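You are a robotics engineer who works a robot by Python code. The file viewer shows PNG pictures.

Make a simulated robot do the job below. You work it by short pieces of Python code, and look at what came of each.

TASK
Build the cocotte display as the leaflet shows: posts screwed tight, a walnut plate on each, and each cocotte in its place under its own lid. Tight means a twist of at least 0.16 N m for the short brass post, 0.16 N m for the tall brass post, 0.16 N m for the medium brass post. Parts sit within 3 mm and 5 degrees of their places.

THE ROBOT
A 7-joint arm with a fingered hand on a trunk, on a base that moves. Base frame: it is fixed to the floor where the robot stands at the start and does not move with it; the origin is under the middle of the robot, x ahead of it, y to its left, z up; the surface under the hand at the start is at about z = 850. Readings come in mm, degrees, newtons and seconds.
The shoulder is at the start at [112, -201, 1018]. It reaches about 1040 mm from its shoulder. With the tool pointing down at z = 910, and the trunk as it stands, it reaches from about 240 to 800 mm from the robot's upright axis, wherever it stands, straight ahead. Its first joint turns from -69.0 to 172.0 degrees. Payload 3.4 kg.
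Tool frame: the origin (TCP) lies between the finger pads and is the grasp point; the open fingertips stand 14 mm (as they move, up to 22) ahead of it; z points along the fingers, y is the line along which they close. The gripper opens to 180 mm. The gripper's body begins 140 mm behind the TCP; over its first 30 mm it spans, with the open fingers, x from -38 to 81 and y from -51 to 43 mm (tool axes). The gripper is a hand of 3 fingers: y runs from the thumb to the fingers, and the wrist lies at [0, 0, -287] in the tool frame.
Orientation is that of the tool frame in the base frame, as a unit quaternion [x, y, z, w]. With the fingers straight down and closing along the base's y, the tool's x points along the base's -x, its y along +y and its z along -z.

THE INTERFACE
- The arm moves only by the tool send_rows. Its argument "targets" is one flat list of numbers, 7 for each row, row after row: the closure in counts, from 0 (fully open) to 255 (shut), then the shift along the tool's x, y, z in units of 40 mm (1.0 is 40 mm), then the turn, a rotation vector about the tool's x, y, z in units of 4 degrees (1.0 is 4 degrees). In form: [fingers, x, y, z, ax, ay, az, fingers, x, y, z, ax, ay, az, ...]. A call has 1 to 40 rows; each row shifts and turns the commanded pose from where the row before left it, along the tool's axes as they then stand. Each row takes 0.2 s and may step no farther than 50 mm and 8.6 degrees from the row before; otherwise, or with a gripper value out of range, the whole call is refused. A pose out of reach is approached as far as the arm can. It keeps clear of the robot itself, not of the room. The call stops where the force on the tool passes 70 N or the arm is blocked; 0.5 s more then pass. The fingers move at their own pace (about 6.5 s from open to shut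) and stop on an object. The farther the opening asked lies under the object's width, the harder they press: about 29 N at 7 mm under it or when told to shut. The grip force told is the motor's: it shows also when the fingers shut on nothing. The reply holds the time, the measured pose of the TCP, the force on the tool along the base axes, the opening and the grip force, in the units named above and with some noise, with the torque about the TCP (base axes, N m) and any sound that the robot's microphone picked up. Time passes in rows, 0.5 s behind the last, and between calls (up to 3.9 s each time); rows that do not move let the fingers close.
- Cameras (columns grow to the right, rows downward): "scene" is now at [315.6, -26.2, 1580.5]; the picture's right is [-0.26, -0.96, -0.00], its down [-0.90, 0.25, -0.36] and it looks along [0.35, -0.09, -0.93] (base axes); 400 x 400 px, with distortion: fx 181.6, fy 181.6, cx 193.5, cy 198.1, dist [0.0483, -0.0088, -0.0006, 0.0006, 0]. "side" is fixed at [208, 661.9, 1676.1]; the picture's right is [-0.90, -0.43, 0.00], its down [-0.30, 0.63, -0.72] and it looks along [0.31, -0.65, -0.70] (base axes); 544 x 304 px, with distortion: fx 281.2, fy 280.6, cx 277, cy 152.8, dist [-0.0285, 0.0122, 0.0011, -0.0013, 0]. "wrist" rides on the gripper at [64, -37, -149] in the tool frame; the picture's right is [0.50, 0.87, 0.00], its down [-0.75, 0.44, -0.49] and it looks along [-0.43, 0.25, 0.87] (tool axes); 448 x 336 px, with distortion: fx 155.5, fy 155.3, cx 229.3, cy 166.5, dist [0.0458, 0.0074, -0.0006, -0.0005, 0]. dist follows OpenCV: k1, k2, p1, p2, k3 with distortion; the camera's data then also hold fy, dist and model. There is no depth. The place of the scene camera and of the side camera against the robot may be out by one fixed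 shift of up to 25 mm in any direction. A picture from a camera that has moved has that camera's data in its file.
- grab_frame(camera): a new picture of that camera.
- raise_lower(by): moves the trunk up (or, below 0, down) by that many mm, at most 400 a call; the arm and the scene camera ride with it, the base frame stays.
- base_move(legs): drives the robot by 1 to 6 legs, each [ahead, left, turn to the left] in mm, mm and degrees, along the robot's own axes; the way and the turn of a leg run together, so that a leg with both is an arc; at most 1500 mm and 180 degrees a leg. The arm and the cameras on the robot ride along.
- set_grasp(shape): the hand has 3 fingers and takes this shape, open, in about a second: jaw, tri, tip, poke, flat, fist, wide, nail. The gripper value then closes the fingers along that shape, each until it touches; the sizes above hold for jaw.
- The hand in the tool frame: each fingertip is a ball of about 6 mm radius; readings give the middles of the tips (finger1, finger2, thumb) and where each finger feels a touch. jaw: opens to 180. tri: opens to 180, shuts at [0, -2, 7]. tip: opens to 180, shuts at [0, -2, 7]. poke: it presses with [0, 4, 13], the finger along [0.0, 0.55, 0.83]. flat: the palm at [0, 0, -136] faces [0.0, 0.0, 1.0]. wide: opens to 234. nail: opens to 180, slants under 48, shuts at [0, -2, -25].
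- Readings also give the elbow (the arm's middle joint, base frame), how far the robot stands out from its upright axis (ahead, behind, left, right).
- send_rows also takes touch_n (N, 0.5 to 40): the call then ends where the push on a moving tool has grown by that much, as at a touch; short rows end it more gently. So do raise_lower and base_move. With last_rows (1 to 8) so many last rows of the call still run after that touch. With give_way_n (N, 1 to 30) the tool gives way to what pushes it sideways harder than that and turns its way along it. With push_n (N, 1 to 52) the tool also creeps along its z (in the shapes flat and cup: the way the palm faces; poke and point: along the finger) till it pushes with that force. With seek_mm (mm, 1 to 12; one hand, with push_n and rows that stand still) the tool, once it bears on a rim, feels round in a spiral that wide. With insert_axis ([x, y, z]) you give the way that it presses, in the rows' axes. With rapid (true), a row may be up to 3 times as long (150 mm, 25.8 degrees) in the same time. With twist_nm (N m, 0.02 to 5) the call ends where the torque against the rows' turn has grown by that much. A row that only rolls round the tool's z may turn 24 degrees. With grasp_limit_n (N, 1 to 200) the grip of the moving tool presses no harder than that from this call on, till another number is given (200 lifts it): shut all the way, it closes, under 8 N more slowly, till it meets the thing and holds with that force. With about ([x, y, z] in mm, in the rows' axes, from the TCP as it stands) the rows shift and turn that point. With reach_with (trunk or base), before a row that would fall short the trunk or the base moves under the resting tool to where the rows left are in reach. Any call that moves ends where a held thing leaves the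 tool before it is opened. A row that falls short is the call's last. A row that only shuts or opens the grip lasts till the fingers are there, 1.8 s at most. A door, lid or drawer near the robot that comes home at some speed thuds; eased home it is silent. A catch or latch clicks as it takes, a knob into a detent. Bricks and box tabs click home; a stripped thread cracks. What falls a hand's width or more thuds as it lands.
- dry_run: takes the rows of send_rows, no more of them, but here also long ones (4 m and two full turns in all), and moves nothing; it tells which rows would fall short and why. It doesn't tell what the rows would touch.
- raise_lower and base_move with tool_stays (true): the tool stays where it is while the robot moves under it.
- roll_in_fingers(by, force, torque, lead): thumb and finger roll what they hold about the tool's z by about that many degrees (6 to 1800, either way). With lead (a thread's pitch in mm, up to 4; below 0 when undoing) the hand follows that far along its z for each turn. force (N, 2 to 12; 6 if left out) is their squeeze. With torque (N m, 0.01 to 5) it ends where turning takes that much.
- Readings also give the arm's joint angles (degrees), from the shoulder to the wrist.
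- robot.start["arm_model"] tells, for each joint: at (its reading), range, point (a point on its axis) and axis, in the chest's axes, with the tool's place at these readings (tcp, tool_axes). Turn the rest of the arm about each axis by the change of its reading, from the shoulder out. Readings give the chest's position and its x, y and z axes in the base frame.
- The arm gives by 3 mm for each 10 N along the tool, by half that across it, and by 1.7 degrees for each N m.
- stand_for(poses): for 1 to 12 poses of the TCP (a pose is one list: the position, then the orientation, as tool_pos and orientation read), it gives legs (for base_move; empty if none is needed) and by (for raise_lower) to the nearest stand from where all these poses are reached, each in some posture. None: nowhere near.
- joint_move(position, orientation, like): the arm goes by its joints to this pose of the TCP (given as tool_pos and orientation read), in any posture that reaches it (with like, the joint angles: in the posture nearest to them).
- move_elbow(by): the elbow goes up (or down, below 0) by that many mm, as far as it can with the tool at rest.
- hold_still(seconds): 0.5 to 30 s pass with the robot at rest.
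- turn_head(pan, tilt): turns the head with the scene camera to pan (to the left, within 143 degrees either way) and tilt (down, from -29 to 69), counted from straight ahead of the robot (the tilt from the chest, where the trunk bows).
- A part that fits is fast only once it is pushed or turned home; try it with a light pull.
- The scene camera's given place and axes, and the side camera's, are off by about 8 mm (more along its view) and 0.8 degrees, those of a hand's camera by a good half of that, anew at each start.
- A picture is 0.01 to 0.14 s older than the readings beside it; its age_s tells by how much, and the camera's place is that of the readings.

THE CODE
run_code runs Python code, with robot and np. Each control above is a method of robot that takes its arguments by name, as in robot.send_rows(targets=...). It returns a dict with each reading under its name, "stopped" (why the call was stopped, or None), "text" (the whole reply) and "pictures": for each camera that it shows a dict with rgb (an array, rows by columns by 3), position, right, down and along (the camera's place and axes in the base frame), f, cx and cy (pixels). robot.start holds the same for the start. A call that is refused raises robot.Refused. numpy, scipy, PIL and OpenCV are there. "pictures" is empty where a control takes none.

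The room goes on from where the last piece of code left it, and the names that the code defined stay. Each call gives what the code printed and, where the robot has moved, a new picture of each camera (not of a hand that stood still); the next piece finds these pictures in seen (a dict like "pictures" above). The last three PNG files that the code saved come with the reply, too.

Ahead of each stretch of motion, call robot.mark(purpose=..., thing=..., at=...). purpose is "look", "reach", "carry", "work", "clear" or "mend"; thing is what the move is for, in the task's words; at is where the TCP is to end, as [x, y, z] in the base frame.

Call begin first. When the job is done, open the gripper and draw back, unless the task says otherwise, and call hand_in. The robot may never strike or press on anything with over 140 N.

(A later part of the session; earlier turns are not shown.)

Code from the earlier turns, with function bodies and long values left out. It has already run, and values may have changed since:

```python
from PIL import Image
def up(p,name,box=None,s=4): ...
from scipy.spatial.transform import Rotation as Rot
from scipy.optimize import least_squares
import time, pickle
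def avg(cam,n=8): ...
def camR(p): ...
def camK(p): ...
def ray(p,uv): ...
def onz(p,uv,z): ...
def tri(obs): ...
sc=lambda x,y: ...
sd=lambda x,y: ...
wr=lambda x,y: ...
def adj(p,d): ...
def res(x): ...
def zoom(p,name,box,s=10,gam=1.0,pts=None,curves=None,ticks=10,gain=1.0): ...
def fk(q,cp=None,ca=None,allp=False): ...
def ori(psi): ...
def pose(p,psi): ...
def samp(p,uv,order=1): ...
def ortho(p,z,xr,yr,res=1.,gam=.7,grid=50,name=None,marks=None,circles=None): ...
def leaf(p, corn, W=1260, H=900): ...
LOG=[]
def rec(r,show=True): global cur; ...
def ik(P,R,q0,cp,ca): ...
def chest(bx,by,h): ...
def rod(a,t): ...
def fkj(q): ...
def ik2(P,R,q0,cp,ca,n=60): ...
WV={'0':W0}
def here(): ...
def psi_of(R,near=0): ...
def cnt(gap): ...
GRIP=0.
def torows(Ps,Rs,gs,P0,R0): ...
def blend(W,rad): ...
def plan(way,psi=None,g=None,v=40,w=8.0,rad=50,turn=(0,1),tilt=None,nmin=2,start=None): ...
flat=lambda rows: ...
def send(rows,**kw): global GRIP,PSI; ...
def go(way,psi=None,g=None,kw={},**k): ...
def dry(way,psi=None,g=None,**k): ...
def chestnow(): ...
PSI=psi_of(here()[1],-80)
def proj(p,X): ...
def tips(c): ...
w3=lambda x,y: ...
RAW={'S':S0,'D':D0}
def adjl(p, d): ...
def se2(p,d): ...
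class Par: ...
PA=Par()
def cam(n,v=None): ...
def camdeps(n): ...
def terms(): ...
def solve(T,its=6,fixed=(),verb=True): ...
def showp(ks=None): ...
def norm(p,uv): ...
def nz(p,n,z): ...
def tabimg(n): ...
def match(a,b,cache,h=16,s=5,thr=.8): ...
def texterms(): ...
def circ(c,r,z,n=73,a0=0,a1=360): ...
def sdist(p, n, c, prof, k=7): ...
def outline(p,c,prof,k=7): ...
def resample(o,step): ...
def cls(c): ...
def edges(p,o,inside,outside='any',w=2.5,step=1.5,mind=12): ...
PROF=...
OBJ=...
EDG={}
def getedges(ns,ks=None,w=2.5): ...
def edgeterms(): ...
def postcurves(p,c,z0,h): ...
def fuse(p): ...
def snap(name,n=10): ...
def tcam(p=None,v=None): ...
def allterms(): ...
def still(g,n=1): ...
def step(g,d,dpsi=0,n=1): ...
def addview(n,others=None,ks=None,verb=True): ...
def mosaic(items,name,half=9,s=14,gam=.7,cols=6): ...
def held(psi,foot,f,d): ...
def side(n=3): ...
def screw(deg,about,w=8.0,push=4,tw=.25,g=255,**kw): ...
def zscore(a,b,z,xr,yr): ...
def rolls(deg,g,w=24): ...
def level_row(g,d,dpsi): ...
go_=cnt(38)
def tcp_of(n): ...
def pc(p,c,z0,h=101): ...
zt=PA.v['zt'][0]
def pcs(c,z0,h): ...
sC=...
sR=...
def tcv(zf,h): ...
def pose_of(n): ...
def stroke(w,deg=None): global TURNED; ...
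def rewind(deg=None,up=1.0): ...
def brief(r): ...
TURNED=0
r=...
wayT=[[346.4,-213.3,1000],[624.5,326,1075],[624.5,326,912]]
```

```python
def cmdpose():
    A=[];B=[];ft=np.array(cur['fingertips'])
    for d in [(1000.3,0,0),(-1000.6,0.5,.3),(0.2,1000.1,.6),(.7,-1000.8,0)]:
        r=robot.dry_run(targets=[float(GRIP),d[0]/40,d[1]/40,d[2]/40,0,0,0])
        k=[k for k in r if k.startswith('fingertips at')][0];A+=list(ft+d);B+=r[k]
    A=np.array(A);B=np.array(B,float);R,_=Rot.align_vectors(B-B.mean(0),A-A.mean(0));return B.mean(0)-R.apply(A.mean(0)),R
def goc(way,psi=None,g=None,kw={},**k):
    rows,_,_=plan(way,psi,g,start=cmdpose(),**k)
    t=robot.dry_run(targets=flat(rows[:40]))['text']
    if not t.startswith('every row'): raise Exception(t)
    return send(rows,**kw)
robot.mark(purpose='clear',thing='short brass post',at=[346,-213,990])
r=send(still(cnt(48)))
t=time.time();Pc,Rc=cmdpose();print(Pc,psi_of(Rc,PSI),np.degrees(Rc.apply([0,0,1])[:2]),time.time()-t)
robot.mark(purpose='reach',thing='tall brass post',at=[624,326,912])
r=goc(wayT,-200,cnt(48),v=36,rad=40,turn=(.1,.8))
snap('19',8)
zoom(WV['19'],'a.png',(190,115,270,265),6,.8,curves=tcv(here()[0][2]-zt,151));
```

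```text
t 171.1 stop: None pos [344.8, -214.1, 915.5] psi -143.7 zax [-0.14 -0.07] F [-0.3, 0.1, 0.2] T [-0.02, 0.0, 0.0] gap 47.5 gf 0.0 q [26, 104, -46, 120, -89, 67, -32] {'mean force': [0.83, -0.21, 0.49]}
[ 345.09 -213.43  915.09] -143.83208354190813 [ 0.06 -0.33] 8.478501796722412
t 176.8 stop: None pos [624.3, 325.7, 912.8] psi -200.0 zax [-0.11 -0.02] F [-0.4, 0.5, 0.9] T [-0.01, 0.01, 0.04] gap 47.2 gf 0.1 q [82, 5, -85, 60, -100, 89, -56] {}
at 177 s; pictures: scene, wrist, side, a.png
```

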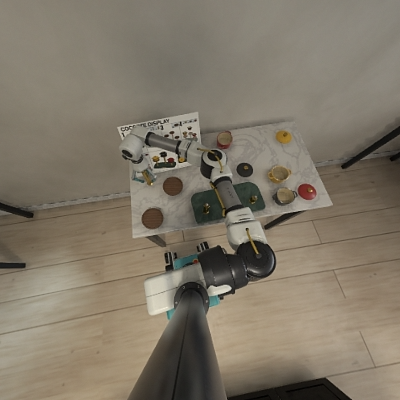

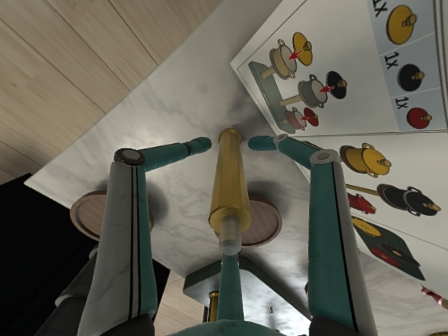

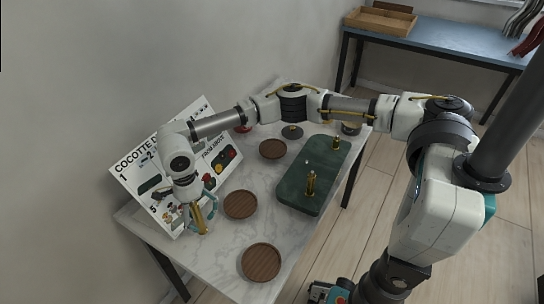

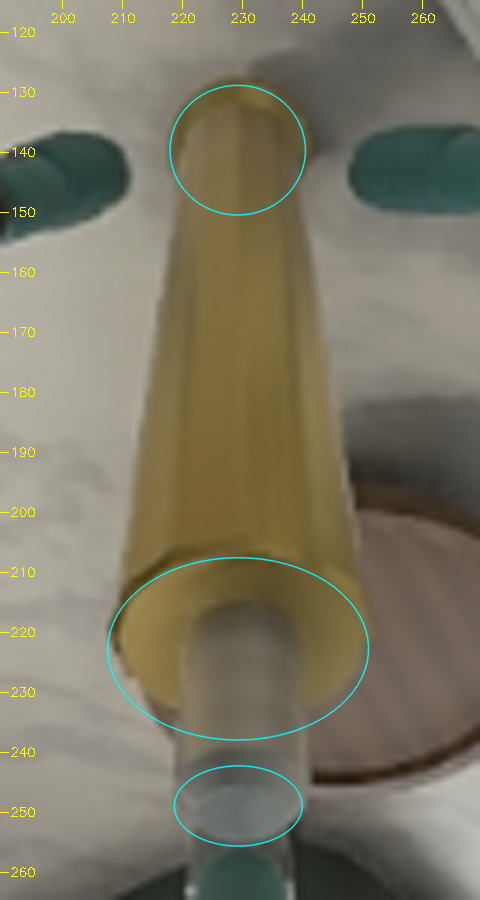

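```python
for n in['16','17','18']: addview(n,others=['S','D','0','1'],verb=False)
solve(allterms(),2)
it=[(n,sC,[circ(sC,5,880),circ(sC,4,892)]) for n in['15','16','17','18']]
mosaic(it,'b.png')
r=send(step(255,[1.5,.6,0])+still(255,3),grasp_limit_n=14)
zg=here()[0][2]
robot.mark(purpose='carry',thing='tall brass post',at=[421,-81,952])
r=goc([[626,326.5,1000],[sC[0]+6,sC[1]+12,985],[sC[0],sC[1],966]],-286,255,v=28,rad=40,turn=(.1,.95))
snap('20',8);addview('20',others=['S','D','0','1'],verb=False);solve(allterms(),2);p=cam('20');print(tcp_of('20'),zg-zt)
zoom(p,'a.png',(190,115,270,265),6,.8,curves=tcv(zg-zt,151));
```

```text
{'pt': (143, 0.27), 'kn': (6, 1.27), 'tex': (1918, 0.54), 'eplate': (2924, 0.25), 'elid': (743, 0.28), 'epot': (880, 0.56), 'tips': (12, 1.27)}
t 178.3 stop: None pos [625.6, 326.6, 912.5] psi -200.0 zax [-0.11 -0.02] F [-0.6, -0.6, -0.1] T [-0.01, 0.01, -0.04] gap 24.2 gf 9.8 q [82, 5, -85, 60, -100, 89, -56] {'mean force': [-0.18, 0.35, 0.2], 'touch': 3}
t 183.3 stop: None pos [419.8, -80.8, 966.7] psi -285.8 zax [-0.16 -0.02] F [0.4, 0.2, -3.0] T [-0.02, 0.01, -0.02] gap 24.1 gf 14.3 q [80, 76, -80, 120, -93, 91, -152] {'touch': 3}
{'pt': (143, 0.27), 'kn': (6, 1.28), 'tex': (2046, 0.54), 'eplate': (2982, 0.25), 'elid': (820, 0.31), 'epot': (954, 0.55), 'tips': (12, 1.26)}
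[420.07 -81.06 966.51] 65.83785424605549
at 183 s; pictures: scene, wrist, side, b.png, a.png
```

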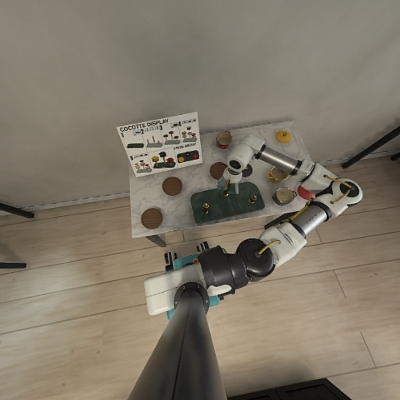

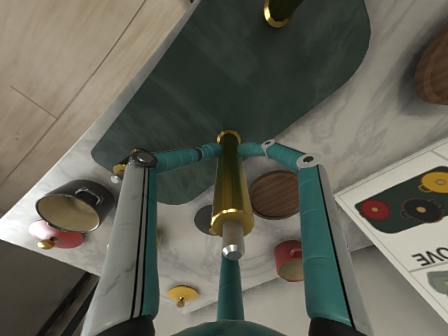

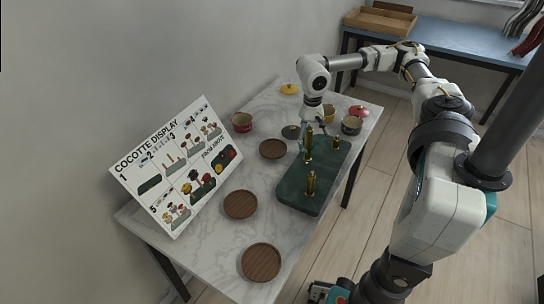

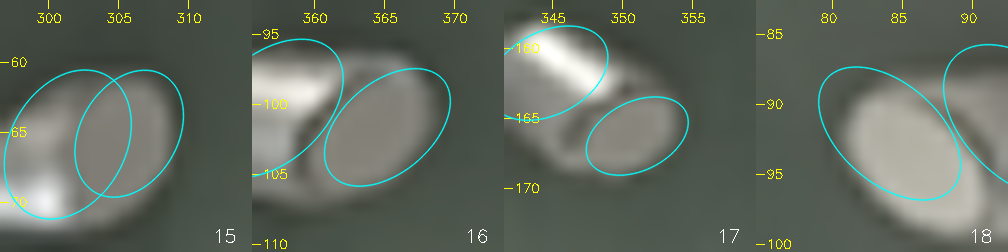

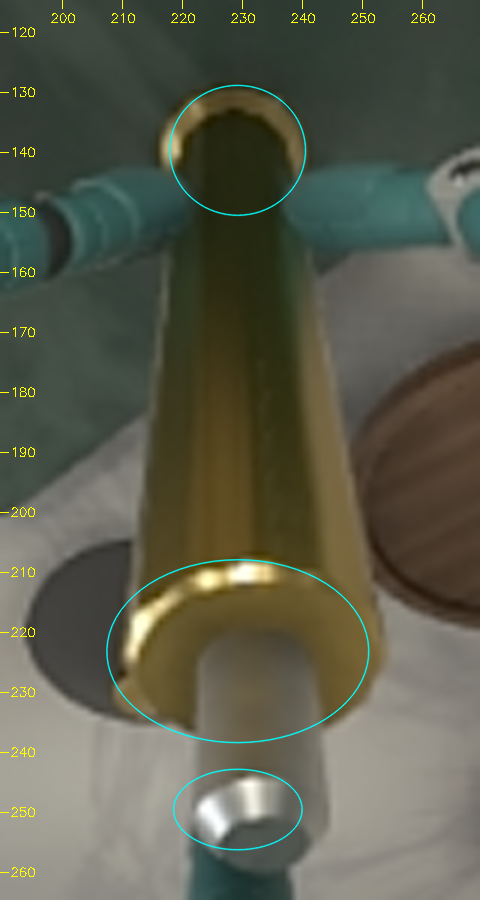

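```python
sC,e=tri([(cam(n),np.array(uv)) for n,uv in{'9':(105.8,141),'11':(105,137),'12':(102.7,138.2),'13':(357.8,145.6),'6':(160.4,192.6),'2':(281.8,18.8),'15':(305.4,65.8),'16':(364.3,101.9),'17':(350.7,166.4),'18':(85.6,93.5)}.items()]);print(sC)
P,R=pose_of('20');f=np.array([-.8,-1.4,65.5]);foot=P+R.apply(f);d=sC[:2]-foot[:2];print(foot,d)
r=send(step(255,[*d,-3])+step(255,[0,0,-16],n=8),touch_n=2.5)
print(here()[0]+here()[1].apply(f))
```

```text
[420.81 -81.53 891.87]
[418.66 -82.22 901.02] [2.15 0.7 ]
t 185.1 stop: stopped in row 7: the force on the tool changed by as much as was aske pos [422.3, -80.4, 957.3] psi -285.8 zax [-0.16 -0.02] F [-0.1, 0.3, -1.9] T [-0.01, 0.01, -0.01] gap 23.5 gf 14.2 q [79, 76, -80, 119, -94, 90, -152] {'touch': 3}
[420.99 -81.58 891.8 ]
at 185 s; pictures: scene, wrist, side
```

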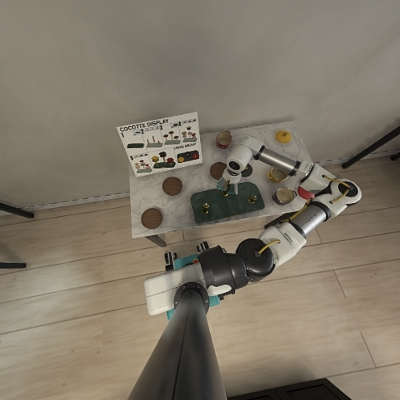

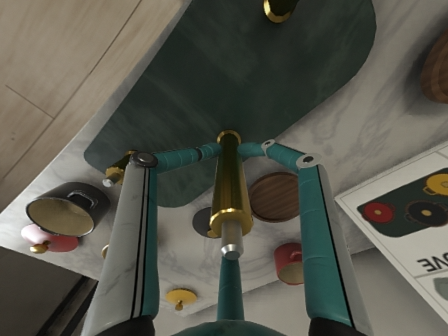

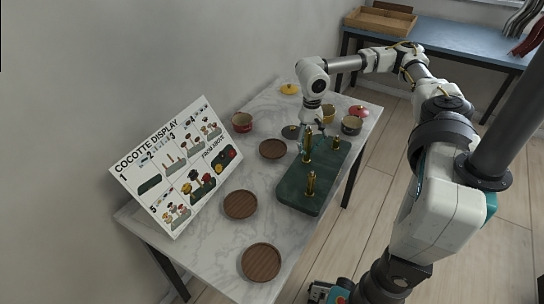

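```python
snap('21',10);addview('21',others=['S','D','0','1','20','16'],verb=False);solve(allterms(),2);p=cam('21');P,R=pose_of('21');print(P,P+R.apply(f))
a=zoom(p,None,(210,122,248,155),16,.6,curves=[proj(p,circ(sC,16.6,894))],ticks=5)
b=zoom(p,None,(210,122,248,155),16,.6,ticks=5)
q=cam('16');c=zoom(q,None,(210,127,248,160),16,.6,curves=[proj(q,circ(sR,16.6,888))],ticks=5)
Image.fromarray(np.hstack([a,b,c])).save('a.png')
```

```text
{'pt': (143, 0.28), 'kn': (6, 1.28), 'tex': (2218, 0.53), 'eplate': (3042, 0.26), 'elid': (893, 0.32), 'epot': (1032, 0.53), 'tips': (12, 1.25)}
[422.92 -80.35 956.88] [421.76 -81.53 891.38]
at 185 s; pictures: a.png
```

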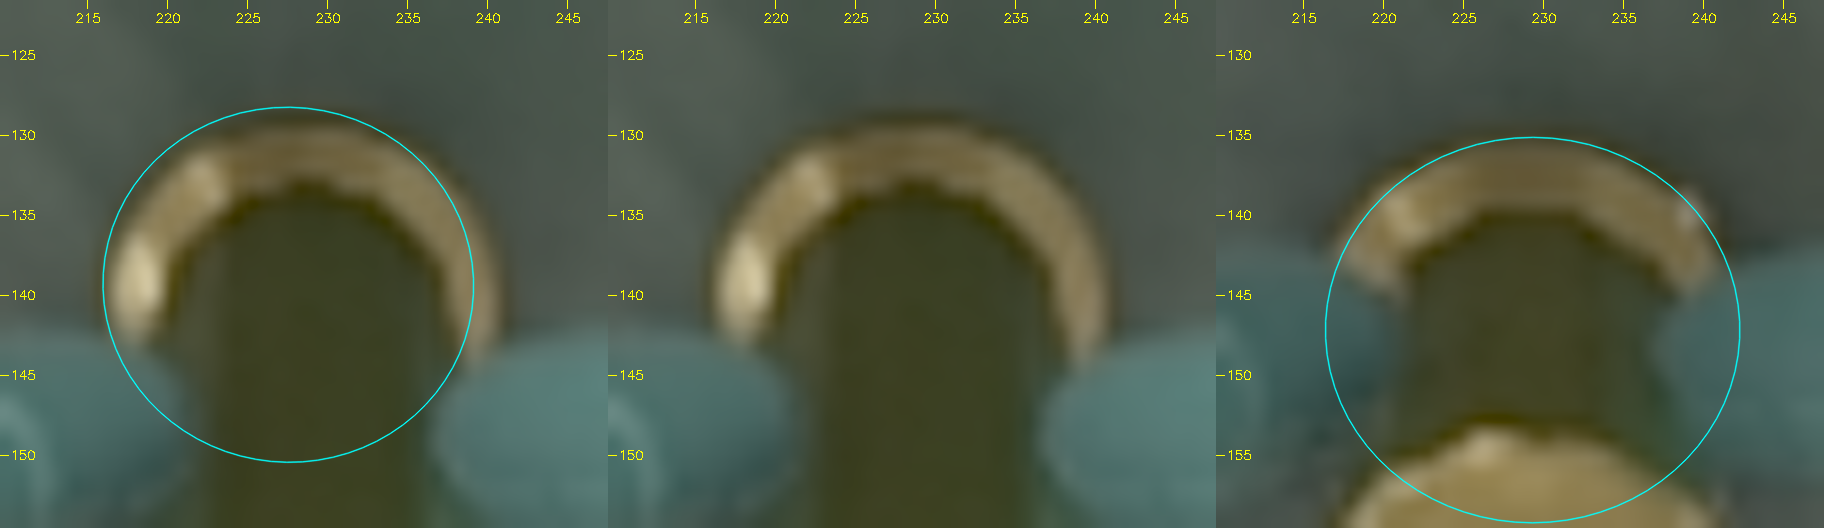

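```python
r=send(step(255,[-1.7,-.3,0],n=3)+still(255,6),push_n=3)
print(here()[0]+here()[1].apply(f))
```

```text
t 187.1 stop: None pos [421.9, -81.5, 957.6] psi -285.8 zax [-0.07 -0.09] F [0.3, 0.9, 0.4] T [0.0, -0.03, 0.0] gap 22.9 gf 14.2 q [79, 76, -80, 120, -94, 90, -152] {'mean force': [0.91, -0.02, 0.63], 'touch': 3}
[420.69 -82.76 892.1 ]
at 187 s; pictures: scene, wrist, side
```

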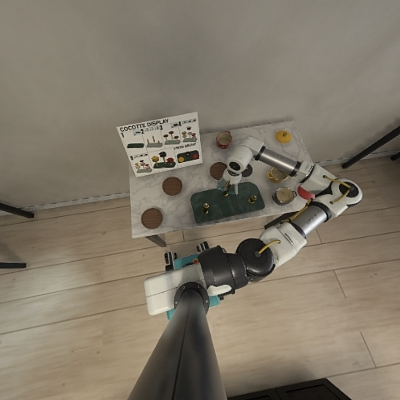

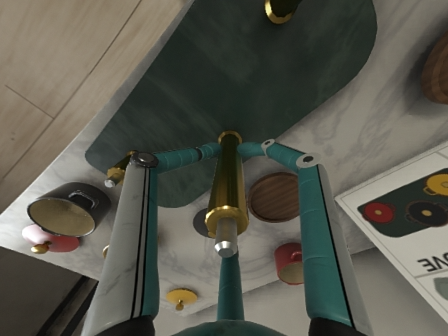

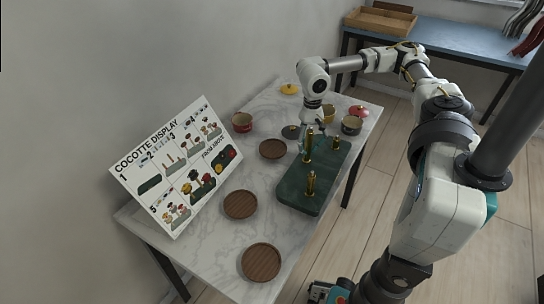

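```python
snap('22',10);addview('22',others=['S','D','1','20','21'],verb=False);solve(allterms(),2);p=cam('22');P,R=pose_of('22');print(P)
a=zoom(p,None,(210,122,248,172),16,.6,curves=[proj(p,circ(sC,16.6,894))],ticks=5)
b=zoom(p,None,(195,110,265,270),5,.7,curves=tcv(65.5,151))
Image.fromarray(np.hstack([a,b])).save('a.png')
```

```text
{'pt': (143, 0.28), 'kn': (6, 1.28), 'tex': (2402, 0.53), 'eplate': (3110, 0.26), 'elid': (964, 0.34), 'epot': (1111, 0.53), 'tips': (12, 1.26)}
[421.33 -80.86 957.06]
at 187 s; pictures: a.png
```

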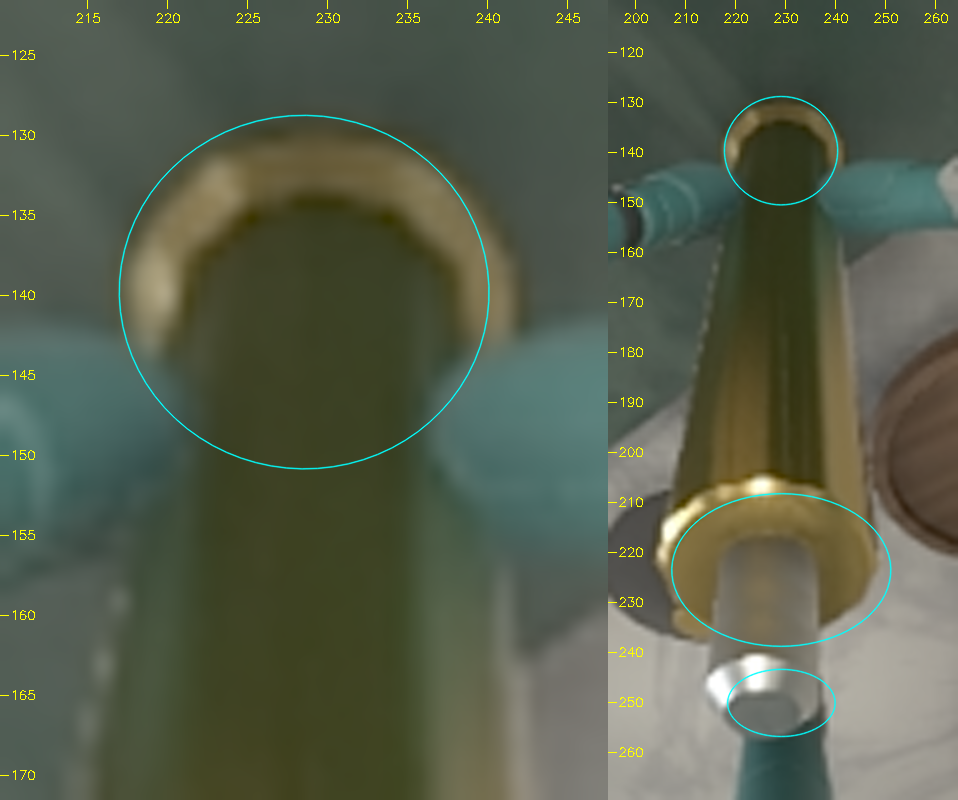

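```python
robot.mark(purpose='mend',thing='tall brass post',at=[420.5,-81.4,952])
r=send(step(255,[0,0,2.5])+step(255,[-1.1,-.4,0]))
snap('23',10);addview('23',others=['S','D','1','20','21'],verb=False);solve(allterms(),2);p=cam('23');P,R=pose_of('23');print(P)
a=zoom(p,None,(210,122,248,172),16,.6,curves=[proj(p,circ(sC,16.6,P[2]-63))],ticks=5)
b=zoom(p,None,(195,110,265,270),5,.7,curves=tcv(65.5,151))
Image.fromarray(np.hstack([a,b])).save('a.png')
```

```text
t 188.1 stop: None pos [419.8, -80.3, 959.1] psi -285.8 zax [-0.07 -0.09] F [0.5, -0.6, -3.1] T [-0.02, 0.0, 0.0] gap 22.8 gf 14.0 q [79, 76, -80, 120, -94, 90, -152] {'touch': 3}
{'pt': (143, 0.28), 'kn': (6, 1.27), 'tex': (2590, 0.52), 'eplate': (3173, 0.26), 'elid': (1032, 0.34), 'epot': (1189, 0.52), 'tips': (12, 1.23)}
[420.29 -80.8  958.92]
at 188 s; pictures: scene, wrist, side, a.png
```

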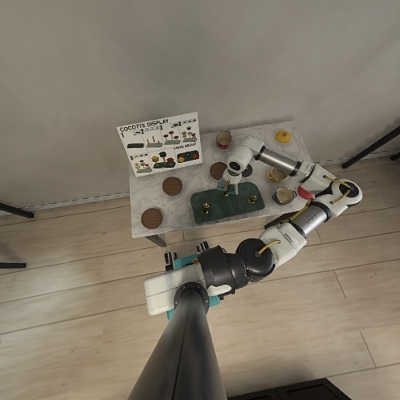

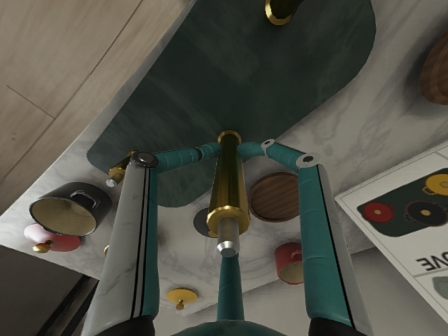

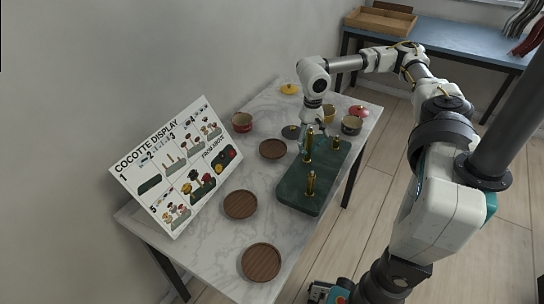

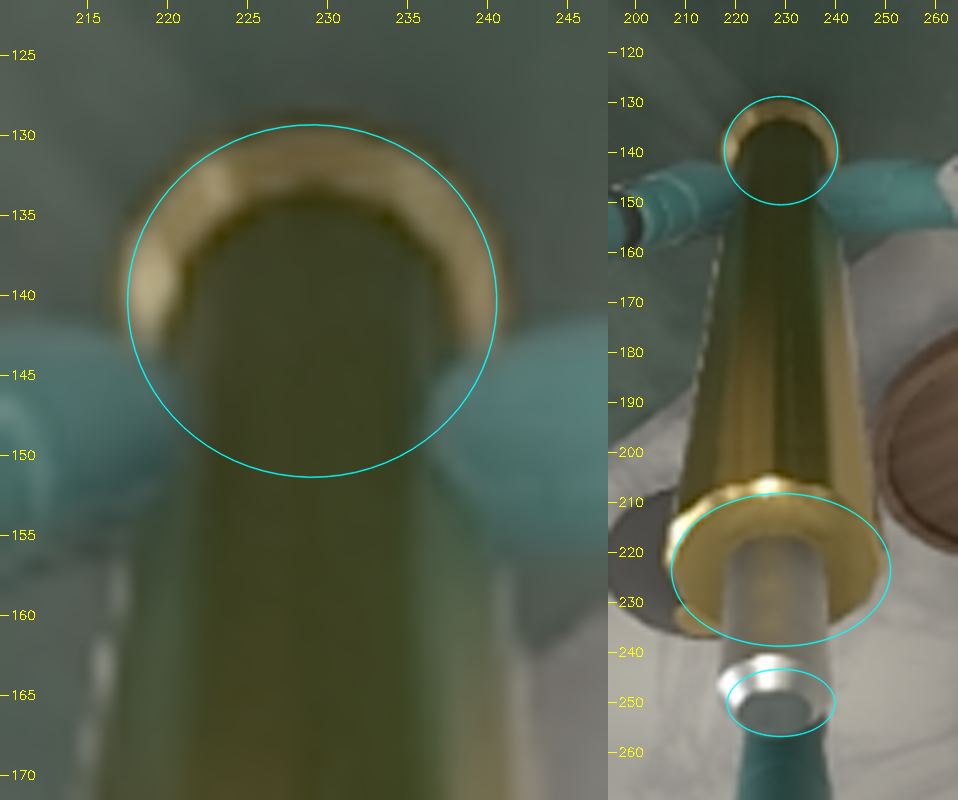

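```python
robot.mark(purpose='carry',thing='tall brass post',at=[420.5,-81.2,951])
r=send(step(255,[0,0,-11],n=6),touch_n=3)
print(here()[0][2]-65.5)
```

```text
t 190.0 stop: stopped in row 6: the force on the tool changed by as much as was aske pos [420.7, -80.0, 952.3] psi -285.8 zax [-0.16 -0.02] F [0.2, 0.0, -1.3] T [-0.01, -0.03, 0.01] gap 22.9 gf 13.5 q [78, 76, -80, 120, -95, 89, -152] {'touch': 3}
886.8
at 190 s; pictures: scene, wrist, side
```

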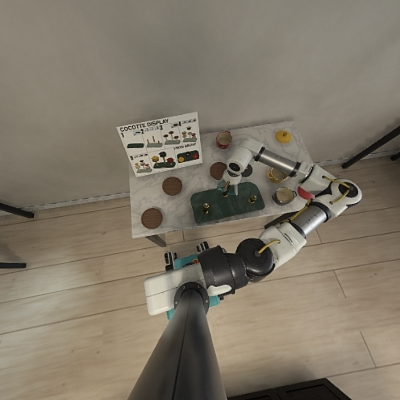

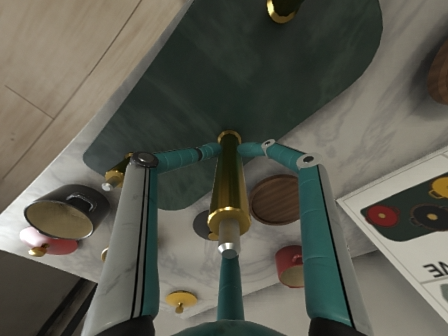

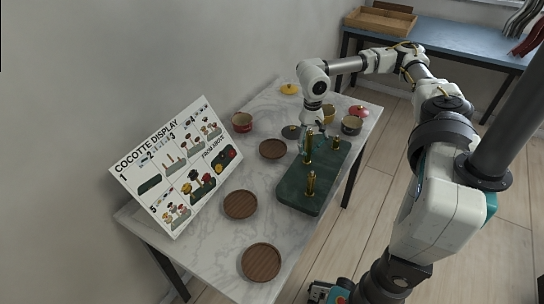

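```python
robot.mark(purpose='work',thing='tall brass post',at=[420.7,-81.2,946])
TURNED=0
r=stroke(12)
snap('24',6);addview('24',others=['S','D','1','0'],verb=False);solve(allterms(),2);p=cam('24');print(tcp_of('24'))
zoom(p,'a.png',(195,110,265,270),5,.7,curves=pc(p,sC,884.7,151));
```

```text
t 196.2 stop: None pos [420.6, -80.8, 951.2] psi 30.5 zax [-0.14 -0.08] F [-1.5, 0.6, -1.9] T [-0.01, 0.05, 0.04] gap 23.0 gf 13.7 q [65, 75, -66, 120, -96, 93, 163] {'touch': 3}
turned 316.26877472685084
{'pt': (143, 0.28), 'kn': (6, 1.27), 'tex': (2700, 0.53), 'eplate': (3333, 0.26), 'elid': (1102, 0.37), 'epot': (1263, 0.51), 'tips': (12, 1.23)}
[419.99 -81.12 950.14]
at 196 s; pictures: scene, wrist, side, a.png
```

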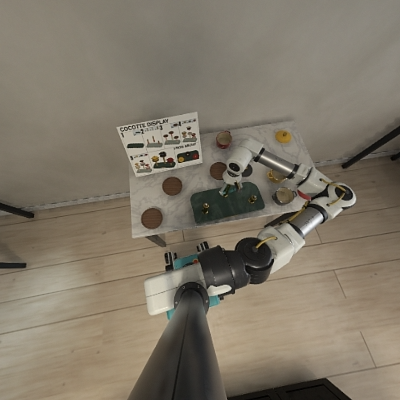

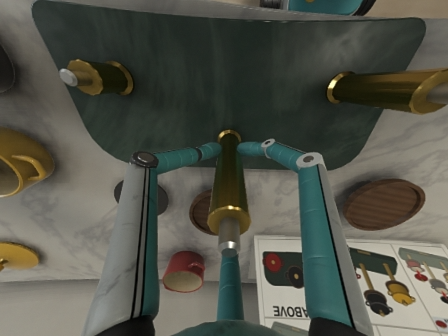

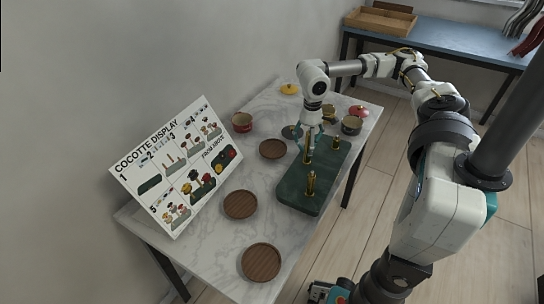

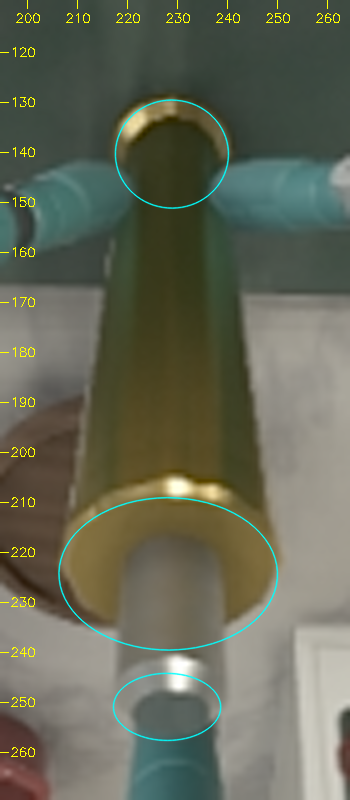

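```python
for w_ in(20,20,20,9):
    r=rewind()
    if r['stopped']:break
    r=stroke(w_)
    if r['stopped']:break
if r['stopped'] and 'torque' in r['stopped'] and TURNED>1380:
    r=send(still(255,1)+rolls(30,255,2),twist_nm=float(np.clip(.28-r['ft_torque'][2],.06,.16)),grasp_limit_n=24)
```

```text
t 202.4 stop: None pos [420.6, -80.8, 950.9] psi -297.9 zax [-0.1   0.06] F [-1.4, 0.6, 0.3] T [0.03, 0.02, -0.02] gap 23.9 gf 10.2 q [69, 75, -70, 120, -96, 91, -165] {'mean force': [-1.2, -0.94, 0.28], 'touch': 3}
t 206.8 stop: None pos [420.3, -81.2, 948.8] psi 31.1 zax [-0.14 -0.08] F [-1.1, -0.6, 3.2] T [-0.01, -0.02, 0.01] gap 23.2 gf 14.6 q [56, 74, -56, 120, -98, 95, 164] {'touch': 3}
turned 645.2679030885818
t 212.8 stop: None pos [420.0, -80.9, 948.1] psi -297.7 zax [0.06 0.1 ] F [0.2, -0.1, 0.4] T [0.01, -0.05, 0.02] gap 24.5 gf 10.3 q [60, 75, -61, 120, -97, 93, -165] {'mean force': [0.22, -0.09, 0.02], 'touch': 3}
t 217.2 stop: None pos [419.2, -81.7, 946.5] psi 31.3 zax [-0.05  0.25] F [-1.2, -1.1, 3.1] T [0.0, -0.03, 0.06] gap 24.3 gf 13.7 q [48, 72, -47, 119, -100, 98, 163] {'touch': 3}
turned 974.330517483725
t 223.7 stop: None pos [421.3, -81.2, 944.9] psi -297.1 zax [-0.04  0.16] F [-0.2, 0.3, 0.7] T [0.03, 0.0, -0.02] gap 25.6 gf 14.1 q [54, 74, -54, 120, -99, 95, -165] {'mean force': [-0.36, 0.23, 0.0], 'touch': 3}
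t 227.9 stop: None pos [420.5, -80.2, 943.4] psi 31.8 zax [-0.16  0.28] F [0.6, 0.8, 2.4] T [-0.03, -0.01, 0.01] gap 25.5 gf 14.2 q [42, 70, -39, 120, -102, 100, 163] {'touch': 3}
turned 1303.1971456113433
t 234.4 stop: None pos [419.9, -80.7, 943.6] psi -296.2 zax [0.06 0.1 ] F [0.0, 0.6, 0.0] T [-0.02, 0.02, -0.01] gap 25.1 gf 11.6 q [50, 73, -49, 120, -100, 96, -164] {'mean force': [-0.15, -0.08, -0.1], 'touch': 3}
t 238.6 stop: stopped in row 18: the torque grew by the amount asked; the commanded  pos [420.4, -81.5, 941.6] psi -156.8 zax [ 0.22 -0.05] F [1.1, -0.9, 1.6] T [-0.03, -0.03, 0.19] gap 25.2 gf 14.1 q [45, 71, -43, 120, -101, 98, -25] {'touch': 3}
turned 1442.6229863116544
t 240.2 stop: stopped in row 4: the torque grew by the amount asked; the commanded p pos [420.6, -81.6, 941.2] psi -154.5 zax [-0.14 -0.09] F [0.7, -0.5, 0.8] T [-0.01, 0.0, 0.25] gap 26.0 gf 24.3 q [45, 71, -43, 119, -101, 99, -23] {'touch': 3}
at 240 s; pictures: scene, wrist, side
```

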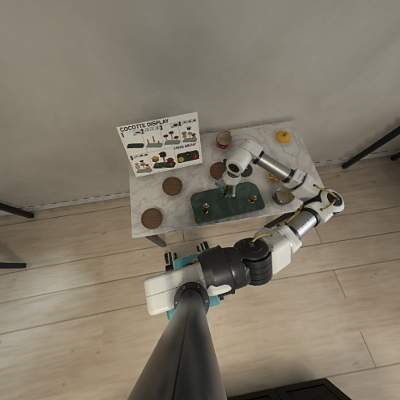

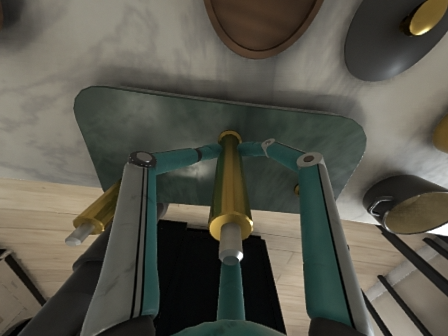

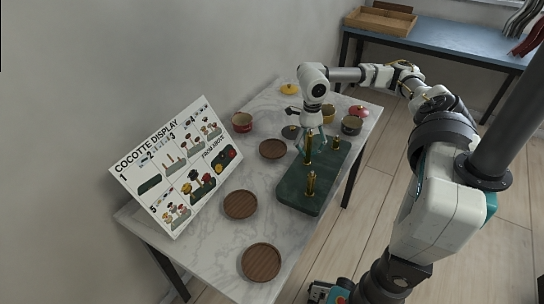

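```python
r=rec(robot.hold_still(seconds=.5),False);brief(r)
if r['ft_torque'][2]<.22:
    r=send(rolls(20,255,2),twist_nm=.07)
snap('25',6);addview('25',others=['S','D','0','1'],verb=False);solve(allterms(),2);showp(['zt','plate','cpl1','cpl2','cpl3']);zt=PA.v['zt'][0]
c1=PA.v['cpl1'].copy()
robot.mark(purpose='clear',thing='tall brass post',at=[421,-81,1080])
r=send(still(cnt(44)))
robot.mark(purpose='reach',thing='walnut plate',at=[float(c1[0]),float(c1[1]),882])
r=goc([[420.6,-81.4,1100],[*c1,1010],[*c1,882]],-80,cnt(136),v=24,rad=35,turn=(.25,.85))
snap('26',8)
def inhand(n,prof,col,out='any',c0=(0,0),w=3,tilt=False):
    p=tcam(WV[n]);c=np.array(c0,float)
    for w_ in(w,1.5):
        e=edges(p,outline(p,c,prof),col,out,w_);nn=norm(p,e)
        s=least_squares(lambda c:sdist(p,nn,c,prof),c,loss='cauchy',f_scale=.3);c=s.x
    return c,e,np.median(abs(s.fun))
def plprof(zf): v=PA.v['plate'];return [(v[0],zf-v[1]),(v[2],zf-v[3])]
c,e,m=inhand('26',plprof(here()[0][2]-zt),'brown');print(c,len(e),m)
zoom(WV['26'],'a.png',(130,80,330,230),5,.7,pts=e);
```

```text
t 240.7 stop: None pos [420.7, -81.7, 941.2] psi -154.5 zax [-0.14 -0.09] F [0.7, -1.2, 1.4] T [-0.05, 0.04, 0.27] gap 25.7 gf 24.2 q [45, 71, -43, 119, -101, 99, -23] {'mean force': [0.94, -1.15, 0.82], 'touch': 3}
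{'pt': (143, 0.28), 'kn': (6, 1.21), 'tex': (2730, 0.53), 'eplate': (3442, 0.26), 'elid': (1196, 0.34), 'epot': (1316, 0.56), 'tips': (12, 1.31)}
zt [847.09] +- [0.59]
plate [58.66 33.8  58.67 22.76] +- [0.06 0.07 0.07 0.12]
cpl1 [ 576.88 -102.31] +- [0.19 0.19]
cpl2 [555.27 195.26] +- [0.19 0.19]
cpl3 [394.69 346.5 ] +- [0.24 0.23]
t 242.0 stop: None pos [421.1, -82.3, 941.3] psi -154.0 zax [-0.14 -0.09] F [0.0, 0.4, -0.7] T [0.0, 0.01, 0.0] gap 44.4 gf 0.0 q [45, 71, -43, 119, -101, 99, -22] {'mean force': [0.1, -0.27, 0.49]}
t 246.7 stop: None pos [577.7, -103.2, 883.3] psi -79.9 zax [0. 0.] F [-0.2, 0.1, -0.7] T [0.02, 0.02, 0.01] gap 135.9 gf 0.0 q [63, 58, -64, 87, -105, 91, 36] {}
[-0.11  0.55] 181 0.12992436674026211
at 247 s; pictures: scene, wrist, side, a.png
```

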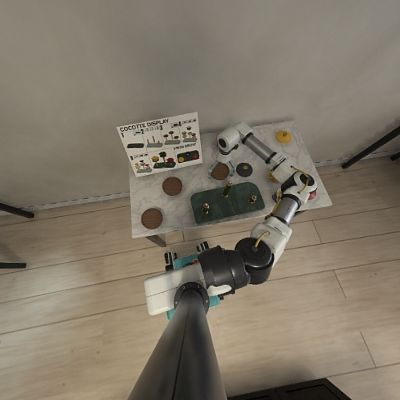

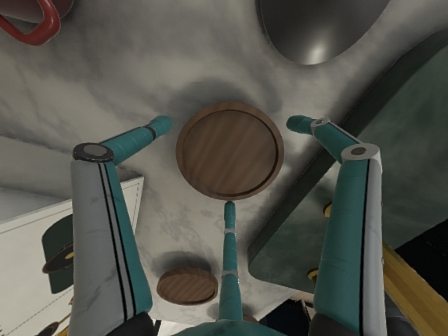

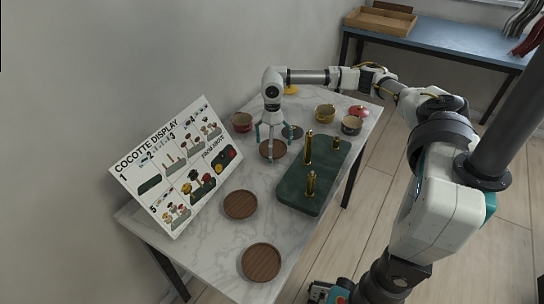

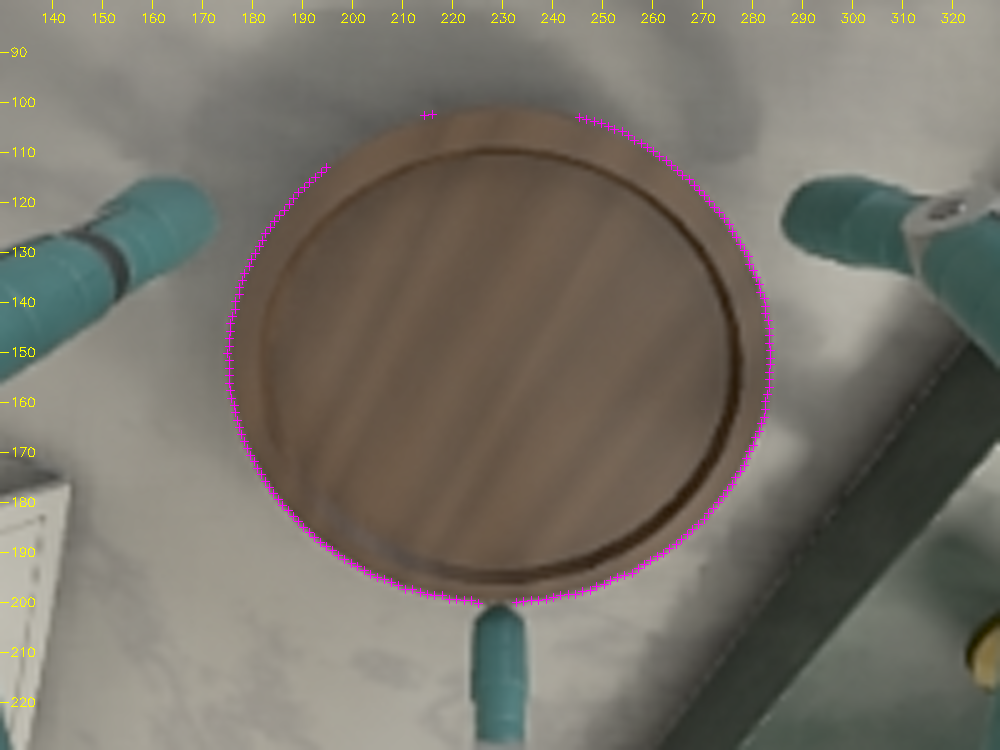

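```python
addview('26',others=['S','D','0','1','2'],verb=False);solve(allterms(),2);print(tcp_of('26'))
SOBS={'C':{'9':(105.8,141),'11':(105,137),'12':(102.7,138.2),'13':(357.8,145.6),'6':(160.4,192.6),'15':(305.4,65.8),'16':(364.3,101.9),'17':(350.7,166.4),'18':(85.6,93.5)},'R':{'6':(63.8,187.7),'7':(20.6,172.9),'10':(9.8,155.5),'13':(389.5,218.8),'1':(225.6,65.8),'0':(291.6,127.8)}}
sC=tri([(cam(n),np.array(uv)) for n,uv in SOBS['C'].items()])[0];sR=tri([(cam(n),np.array(uv)) for n,uv in SOBS['R'].items()])[0];sL=PA.v['pstudL'].copy();print(sL,sC,sR)
for nm,s in[('L',sL),('C',sC),('R',sR)]:
    A=np.array([l['tool_pos'] for l in LOG if np.hypot(*(np.array(l['tool_pos'][:2])-s[:2]))<3 and l['tool_pos'][2]<{'L':931,'C':952,'R':922}[nm]]);print(nm,len(A),A.mean(0))
r=send(step(255,[0,0,-.6])+still(255,3),grasp_limit_n=14)
del OBJ['pl1']
for k in list(EDG):
    if k[1]=='pl1' and k[0] not in WV and k[0] not in RAW: del EDG[k]
ALLOBJ=dict(OBJ);ALLOBJ['pl1']=('plate','brown')
def edgeterms():
    return [([n],['zt','c'+k,ALLOBJ[k][0]],lambda v,c,n=n,k=k,e=e:sdist(c[n],e[1],v['c'+k],PROF[ALLOBJ[k][0]](v,v['zt'][0]))/.6,'e'+ALLOBJ[k][0]) for (n,k),e in EDG.items()]
robot.mark(purpose='carry',thing='walnut plate',at=[346,-213,966])
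r=goc([[*c1,985],[505,-240,1003],[*sR[:2],1003],[*sR[:2],989]],-83.7,255,v=22,rad=45,turn=(.2,.8))
snap('27',10)
def inhand5(n,zf,prof,col,out='any'):
    # centre, height and lean of a held round part in the tool frame
    p=tcam(WV[n]);x=np.zeros(5)
    def pc_(x):
        R=Rot.from_rotvec(np.radians([x[3],x[4],0]));q=dict(p);q['position']=R.inv().apply(p['position']-x[:3])
        for k in['right','down','along']:q[k]=R.inv().apply(p[k])
        return q
    for w_ in(3,1.5):
        e=edges(p,outline(pc_(x),(0,0),prof),col,out,w_);nn=norm(p,e)
        s=least_squares(lambda x:np.r_[sdist(pc_(x),nn,(0,0),prof),x[3:]*.15],x,loss='cauchy',f_scale=.3);x=s.x
    return x,e,np.median(abs(s.fun))
for n in['26','27']:
    x,e,m=inhand5(n,35.5,plprof(35.5),'brown');print(n,x,len(e),m,inhand(n,plprof(35.5),'brown')[0])
addview('27',others=['S','D','0','1','2'],verb=False);solve(allterms(),2);print(tcp_of('27'))
```

```text
{'pt': (143, 0.28), 'kn': (6, 1.19), 'tex': (2798, 0.53), 'eplate': (3701, 0.26), 'elid': (1266, 0.34), 'epot': (1316, 0.56), 'tips': (12, 1.32)}
[ 577.53 -102.73  883.53]
[355.52  54.97 888.54] [420.6  -81.82 892.14] [ 345.29 -213.23  892.04]
L 10 [355.7   55.49 923.99]
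C 12 [420.43 -81.22 945.23]
R 11 [ 345.   -213.55  917.31]
t 248.7 stop: None pos [578.3, -102.2, 882.2] psi -79.9 zax [0. 0.] F [0.5, -0.7, -0.4] T [0.02, -0.01, -0.02] gap 109.7 gf 14.0 q [63, 58, -64, 87, -105, 91, 36] {'mean force': [0.86, -0.18, 0.88], 'touch': 3}
t 253.4 stop: None pos [344.5, -213.7, 988.4] psi -83.7 zax [-0.31  0.18] F [-1.1, -0.7, -0.3] T [0.0, -0.03, 0.02] gap 108.8 gf 13.4 q [63, 102, -65, 121, -87, 85, 26] {'touch': 3}
26 [-0.25  0.68  0.9   0.21  0.13] 180 0.09777482187600037 [0.1  0.23]
27 [ 0.11  1.74 -0.14  0.4  -0.32] 144 0.12165613534135203 [0.  1.6]
{'pt': (143, 0.28), 'kn': (6, 1.2), 'tex': (2818, 0.53), 'eplate': (3739, 0.26), 'elid': (1392, 0.33), 'epot': (1363, 0.54), 'tips': (12, 1.31)}
[ 345.23 -213.93  988.49]
at 253 s; pictures: scene, wrist, side
```

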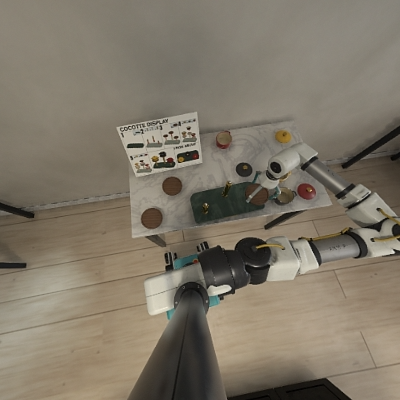

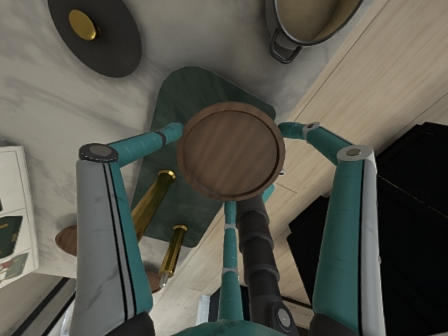

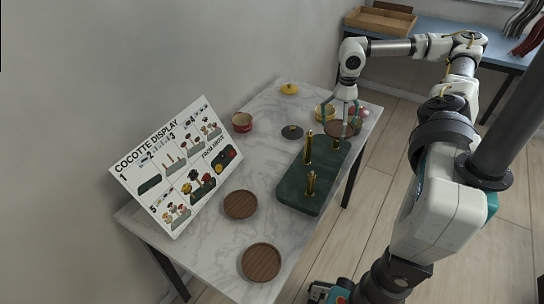

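```python
P,R=pose_of('27');f=np.array([-.1,1.5,35.4]);hub=P+R.apply(f);d=np.array([345.2,-213.3])-hub[:2];print(hub,d,cur['touch'],cur['fingertips'])
r=send(step(255,[*d,-2])+step(255,[0,0,-26],n=10),touch_n=3)
print(here()[0]+here()[1].apply(f))
```

```text
[ 343.59 -213.6   953.09] [1.61 0.3 ] [[51.2, 30.9, 7.1], [-50.3, 29.7, 6.5], [0.4, -56.8, 6.5]] [[53.9, 32.2, 7.5], [-54.0, 31.5, 7.1], [0.2, -61.1, 6.7]]
t 256.2 stop: stopped in row 11: the force on the tool changed by as much as was ask pos [346.3, -214.0, 966.7] psi -83.7 zax [0. 0.] F [0.5, -0.9, -0.3] T [-0.02, 0.01, -0.01] gap 109.3 gf 14.4 q [61, 101, -67, 121, -89, 82, 27] {'touch': 3}
[ 344.82 -213.74  931.3 ]
at 256 s; pictures: scene, wrist, side
```

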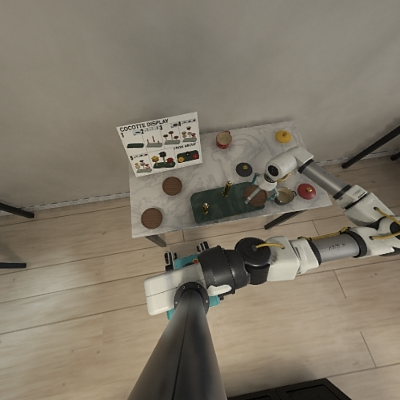

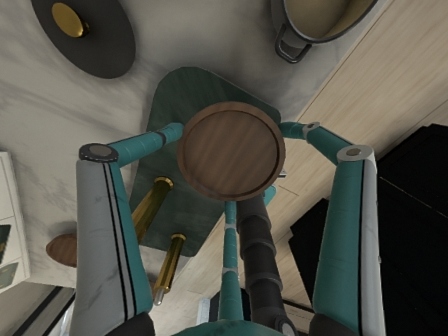

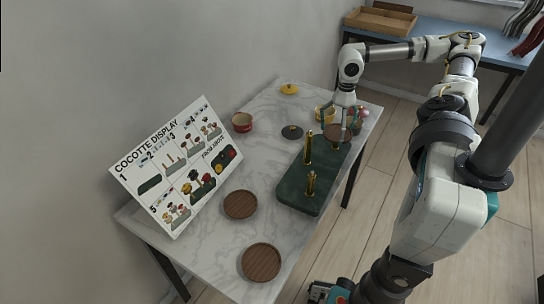

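```python
robot.mark(purpose='work',thing='walnut plate',at=[346,-214,966])
r=send(still(255,5),push_n=9)
snap('28',6);x,e,m=inhand5('28',35.5,plprof(35.5),'brown');print(x,len(e),m)
addview('28',others=['S','D','0','1','2'],verb=False);solve(allterms(),2);print(tcp_of('28'))
# post heights from earlier pictures
def pcs2(c,z0,h): return [circ(c,13.2,z0+h),circ(c,4,z0+h+17)]
mosaic([(n,np.r_[s[:2],880+h+8],pcs2(s,880.3,h)) for n,s,h in[('24',sR,50),('25',sL,100),('21',sR,50),('25',sC,150)]],'a.png',half=28,s=7,cols=4)
```

```text
t 257.4 stop: None pos [347.8, -213.6, 964.9] psi -83.7 zax [ 0.08 -0.09] F [-0.1, 0.0, 6.2] T [-0.02, 0.08, -0.02] gap 108.9 gf 14.2 q [61, 101, -67, 120, -89, 81, 27] {'mean force': [-0.11, -0.56, 4.31], 'touch': 3}
[ 0.27  2.01 -0.89  0.04 -0.17] 147 0.10039799280727509
{'pt': (143, 0.28), 'kn': (6, 1.2), 'tex': (2842, 0.53), 'eplate': (3784, 0.26), 'elid': (1523, 0.32), 'epot': (1411, 0.52), 'tips': (12, 1.31)}
[ 347.37 -214.05  964.95]
at 257 s; pictures: scene, wrist, side, a.png
```

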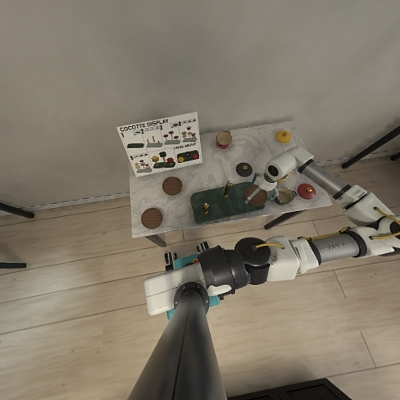

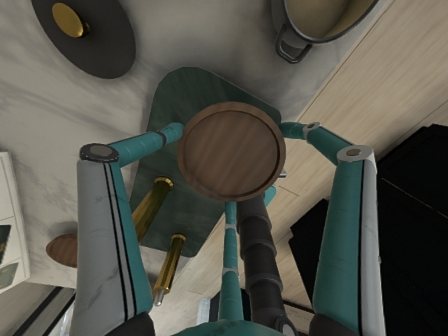

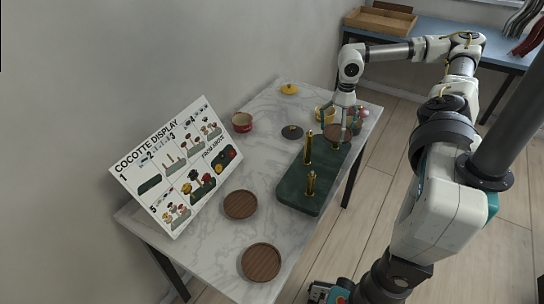

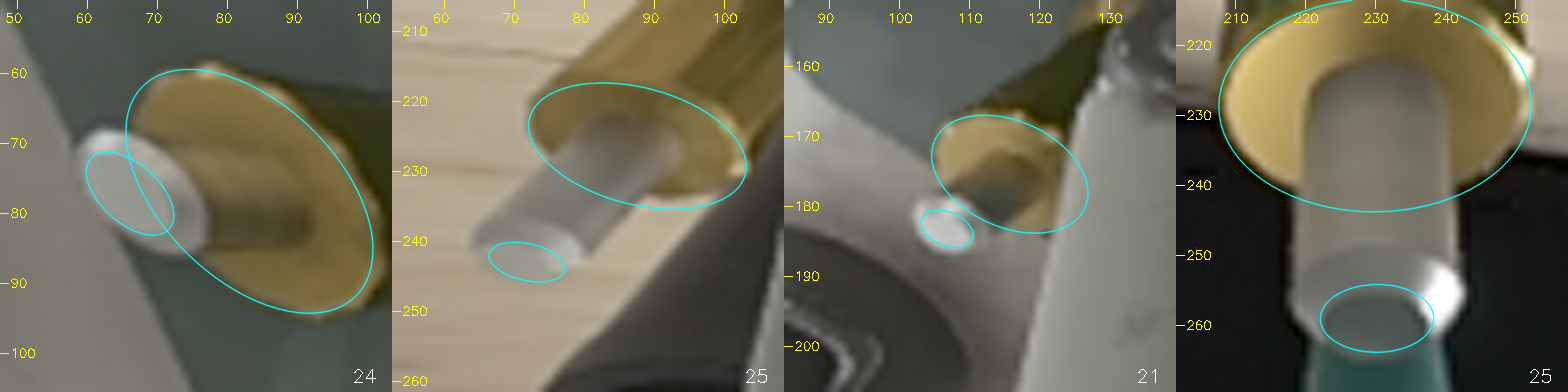

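```python
c3=PA.v['cpl3'].copy()
robot.mark(purpose='clear',thing='walnut plate',at=[346,-213,1080])
r=send(still(cnt(134)))
robot.mark(purpose='reach',thing='walnut plate',at=[float(c3[0]),float(c3[1]),882])
r=goc([[346,-213.5,1090],[372,60,1085],[*c3,975],[*c3,882.3]],-81.3,cnt(134),v=32,rad=45)
snap('29',8)
x,e,m=inhand5('29',35.5,plprof(35.5),'brown');print(x,len(e),m)
```

```text
t 259.4 stop: None pos [348.3, -213.8, 965.4] psi -83.7 zax [0.01 0.16] F [0.4, -0.6, 1.0] T [0.0, -0.03, -0.01] gap 133.1 gf 0.1 q [61, 101, -67, 120, -89, 82, 27] {'mean force': [-0.32, 0.15, -0.17]}
t 265.3 stop: None pos [395.6, 346.8, 883.8] psi -81.5 zax [-0.39  0.27] F [-0.5, -0.3, 0.0] T [0.02, -0.01, 0.0] gap 133.1 gf 0.1 q [77, 9, -90, 100, -104, 90, 100] {}
[-0.83  1.11  1.1   0.54  0.28] 186 0.09071220353060683
at 265 s; pictures: scene, wrist, side
```

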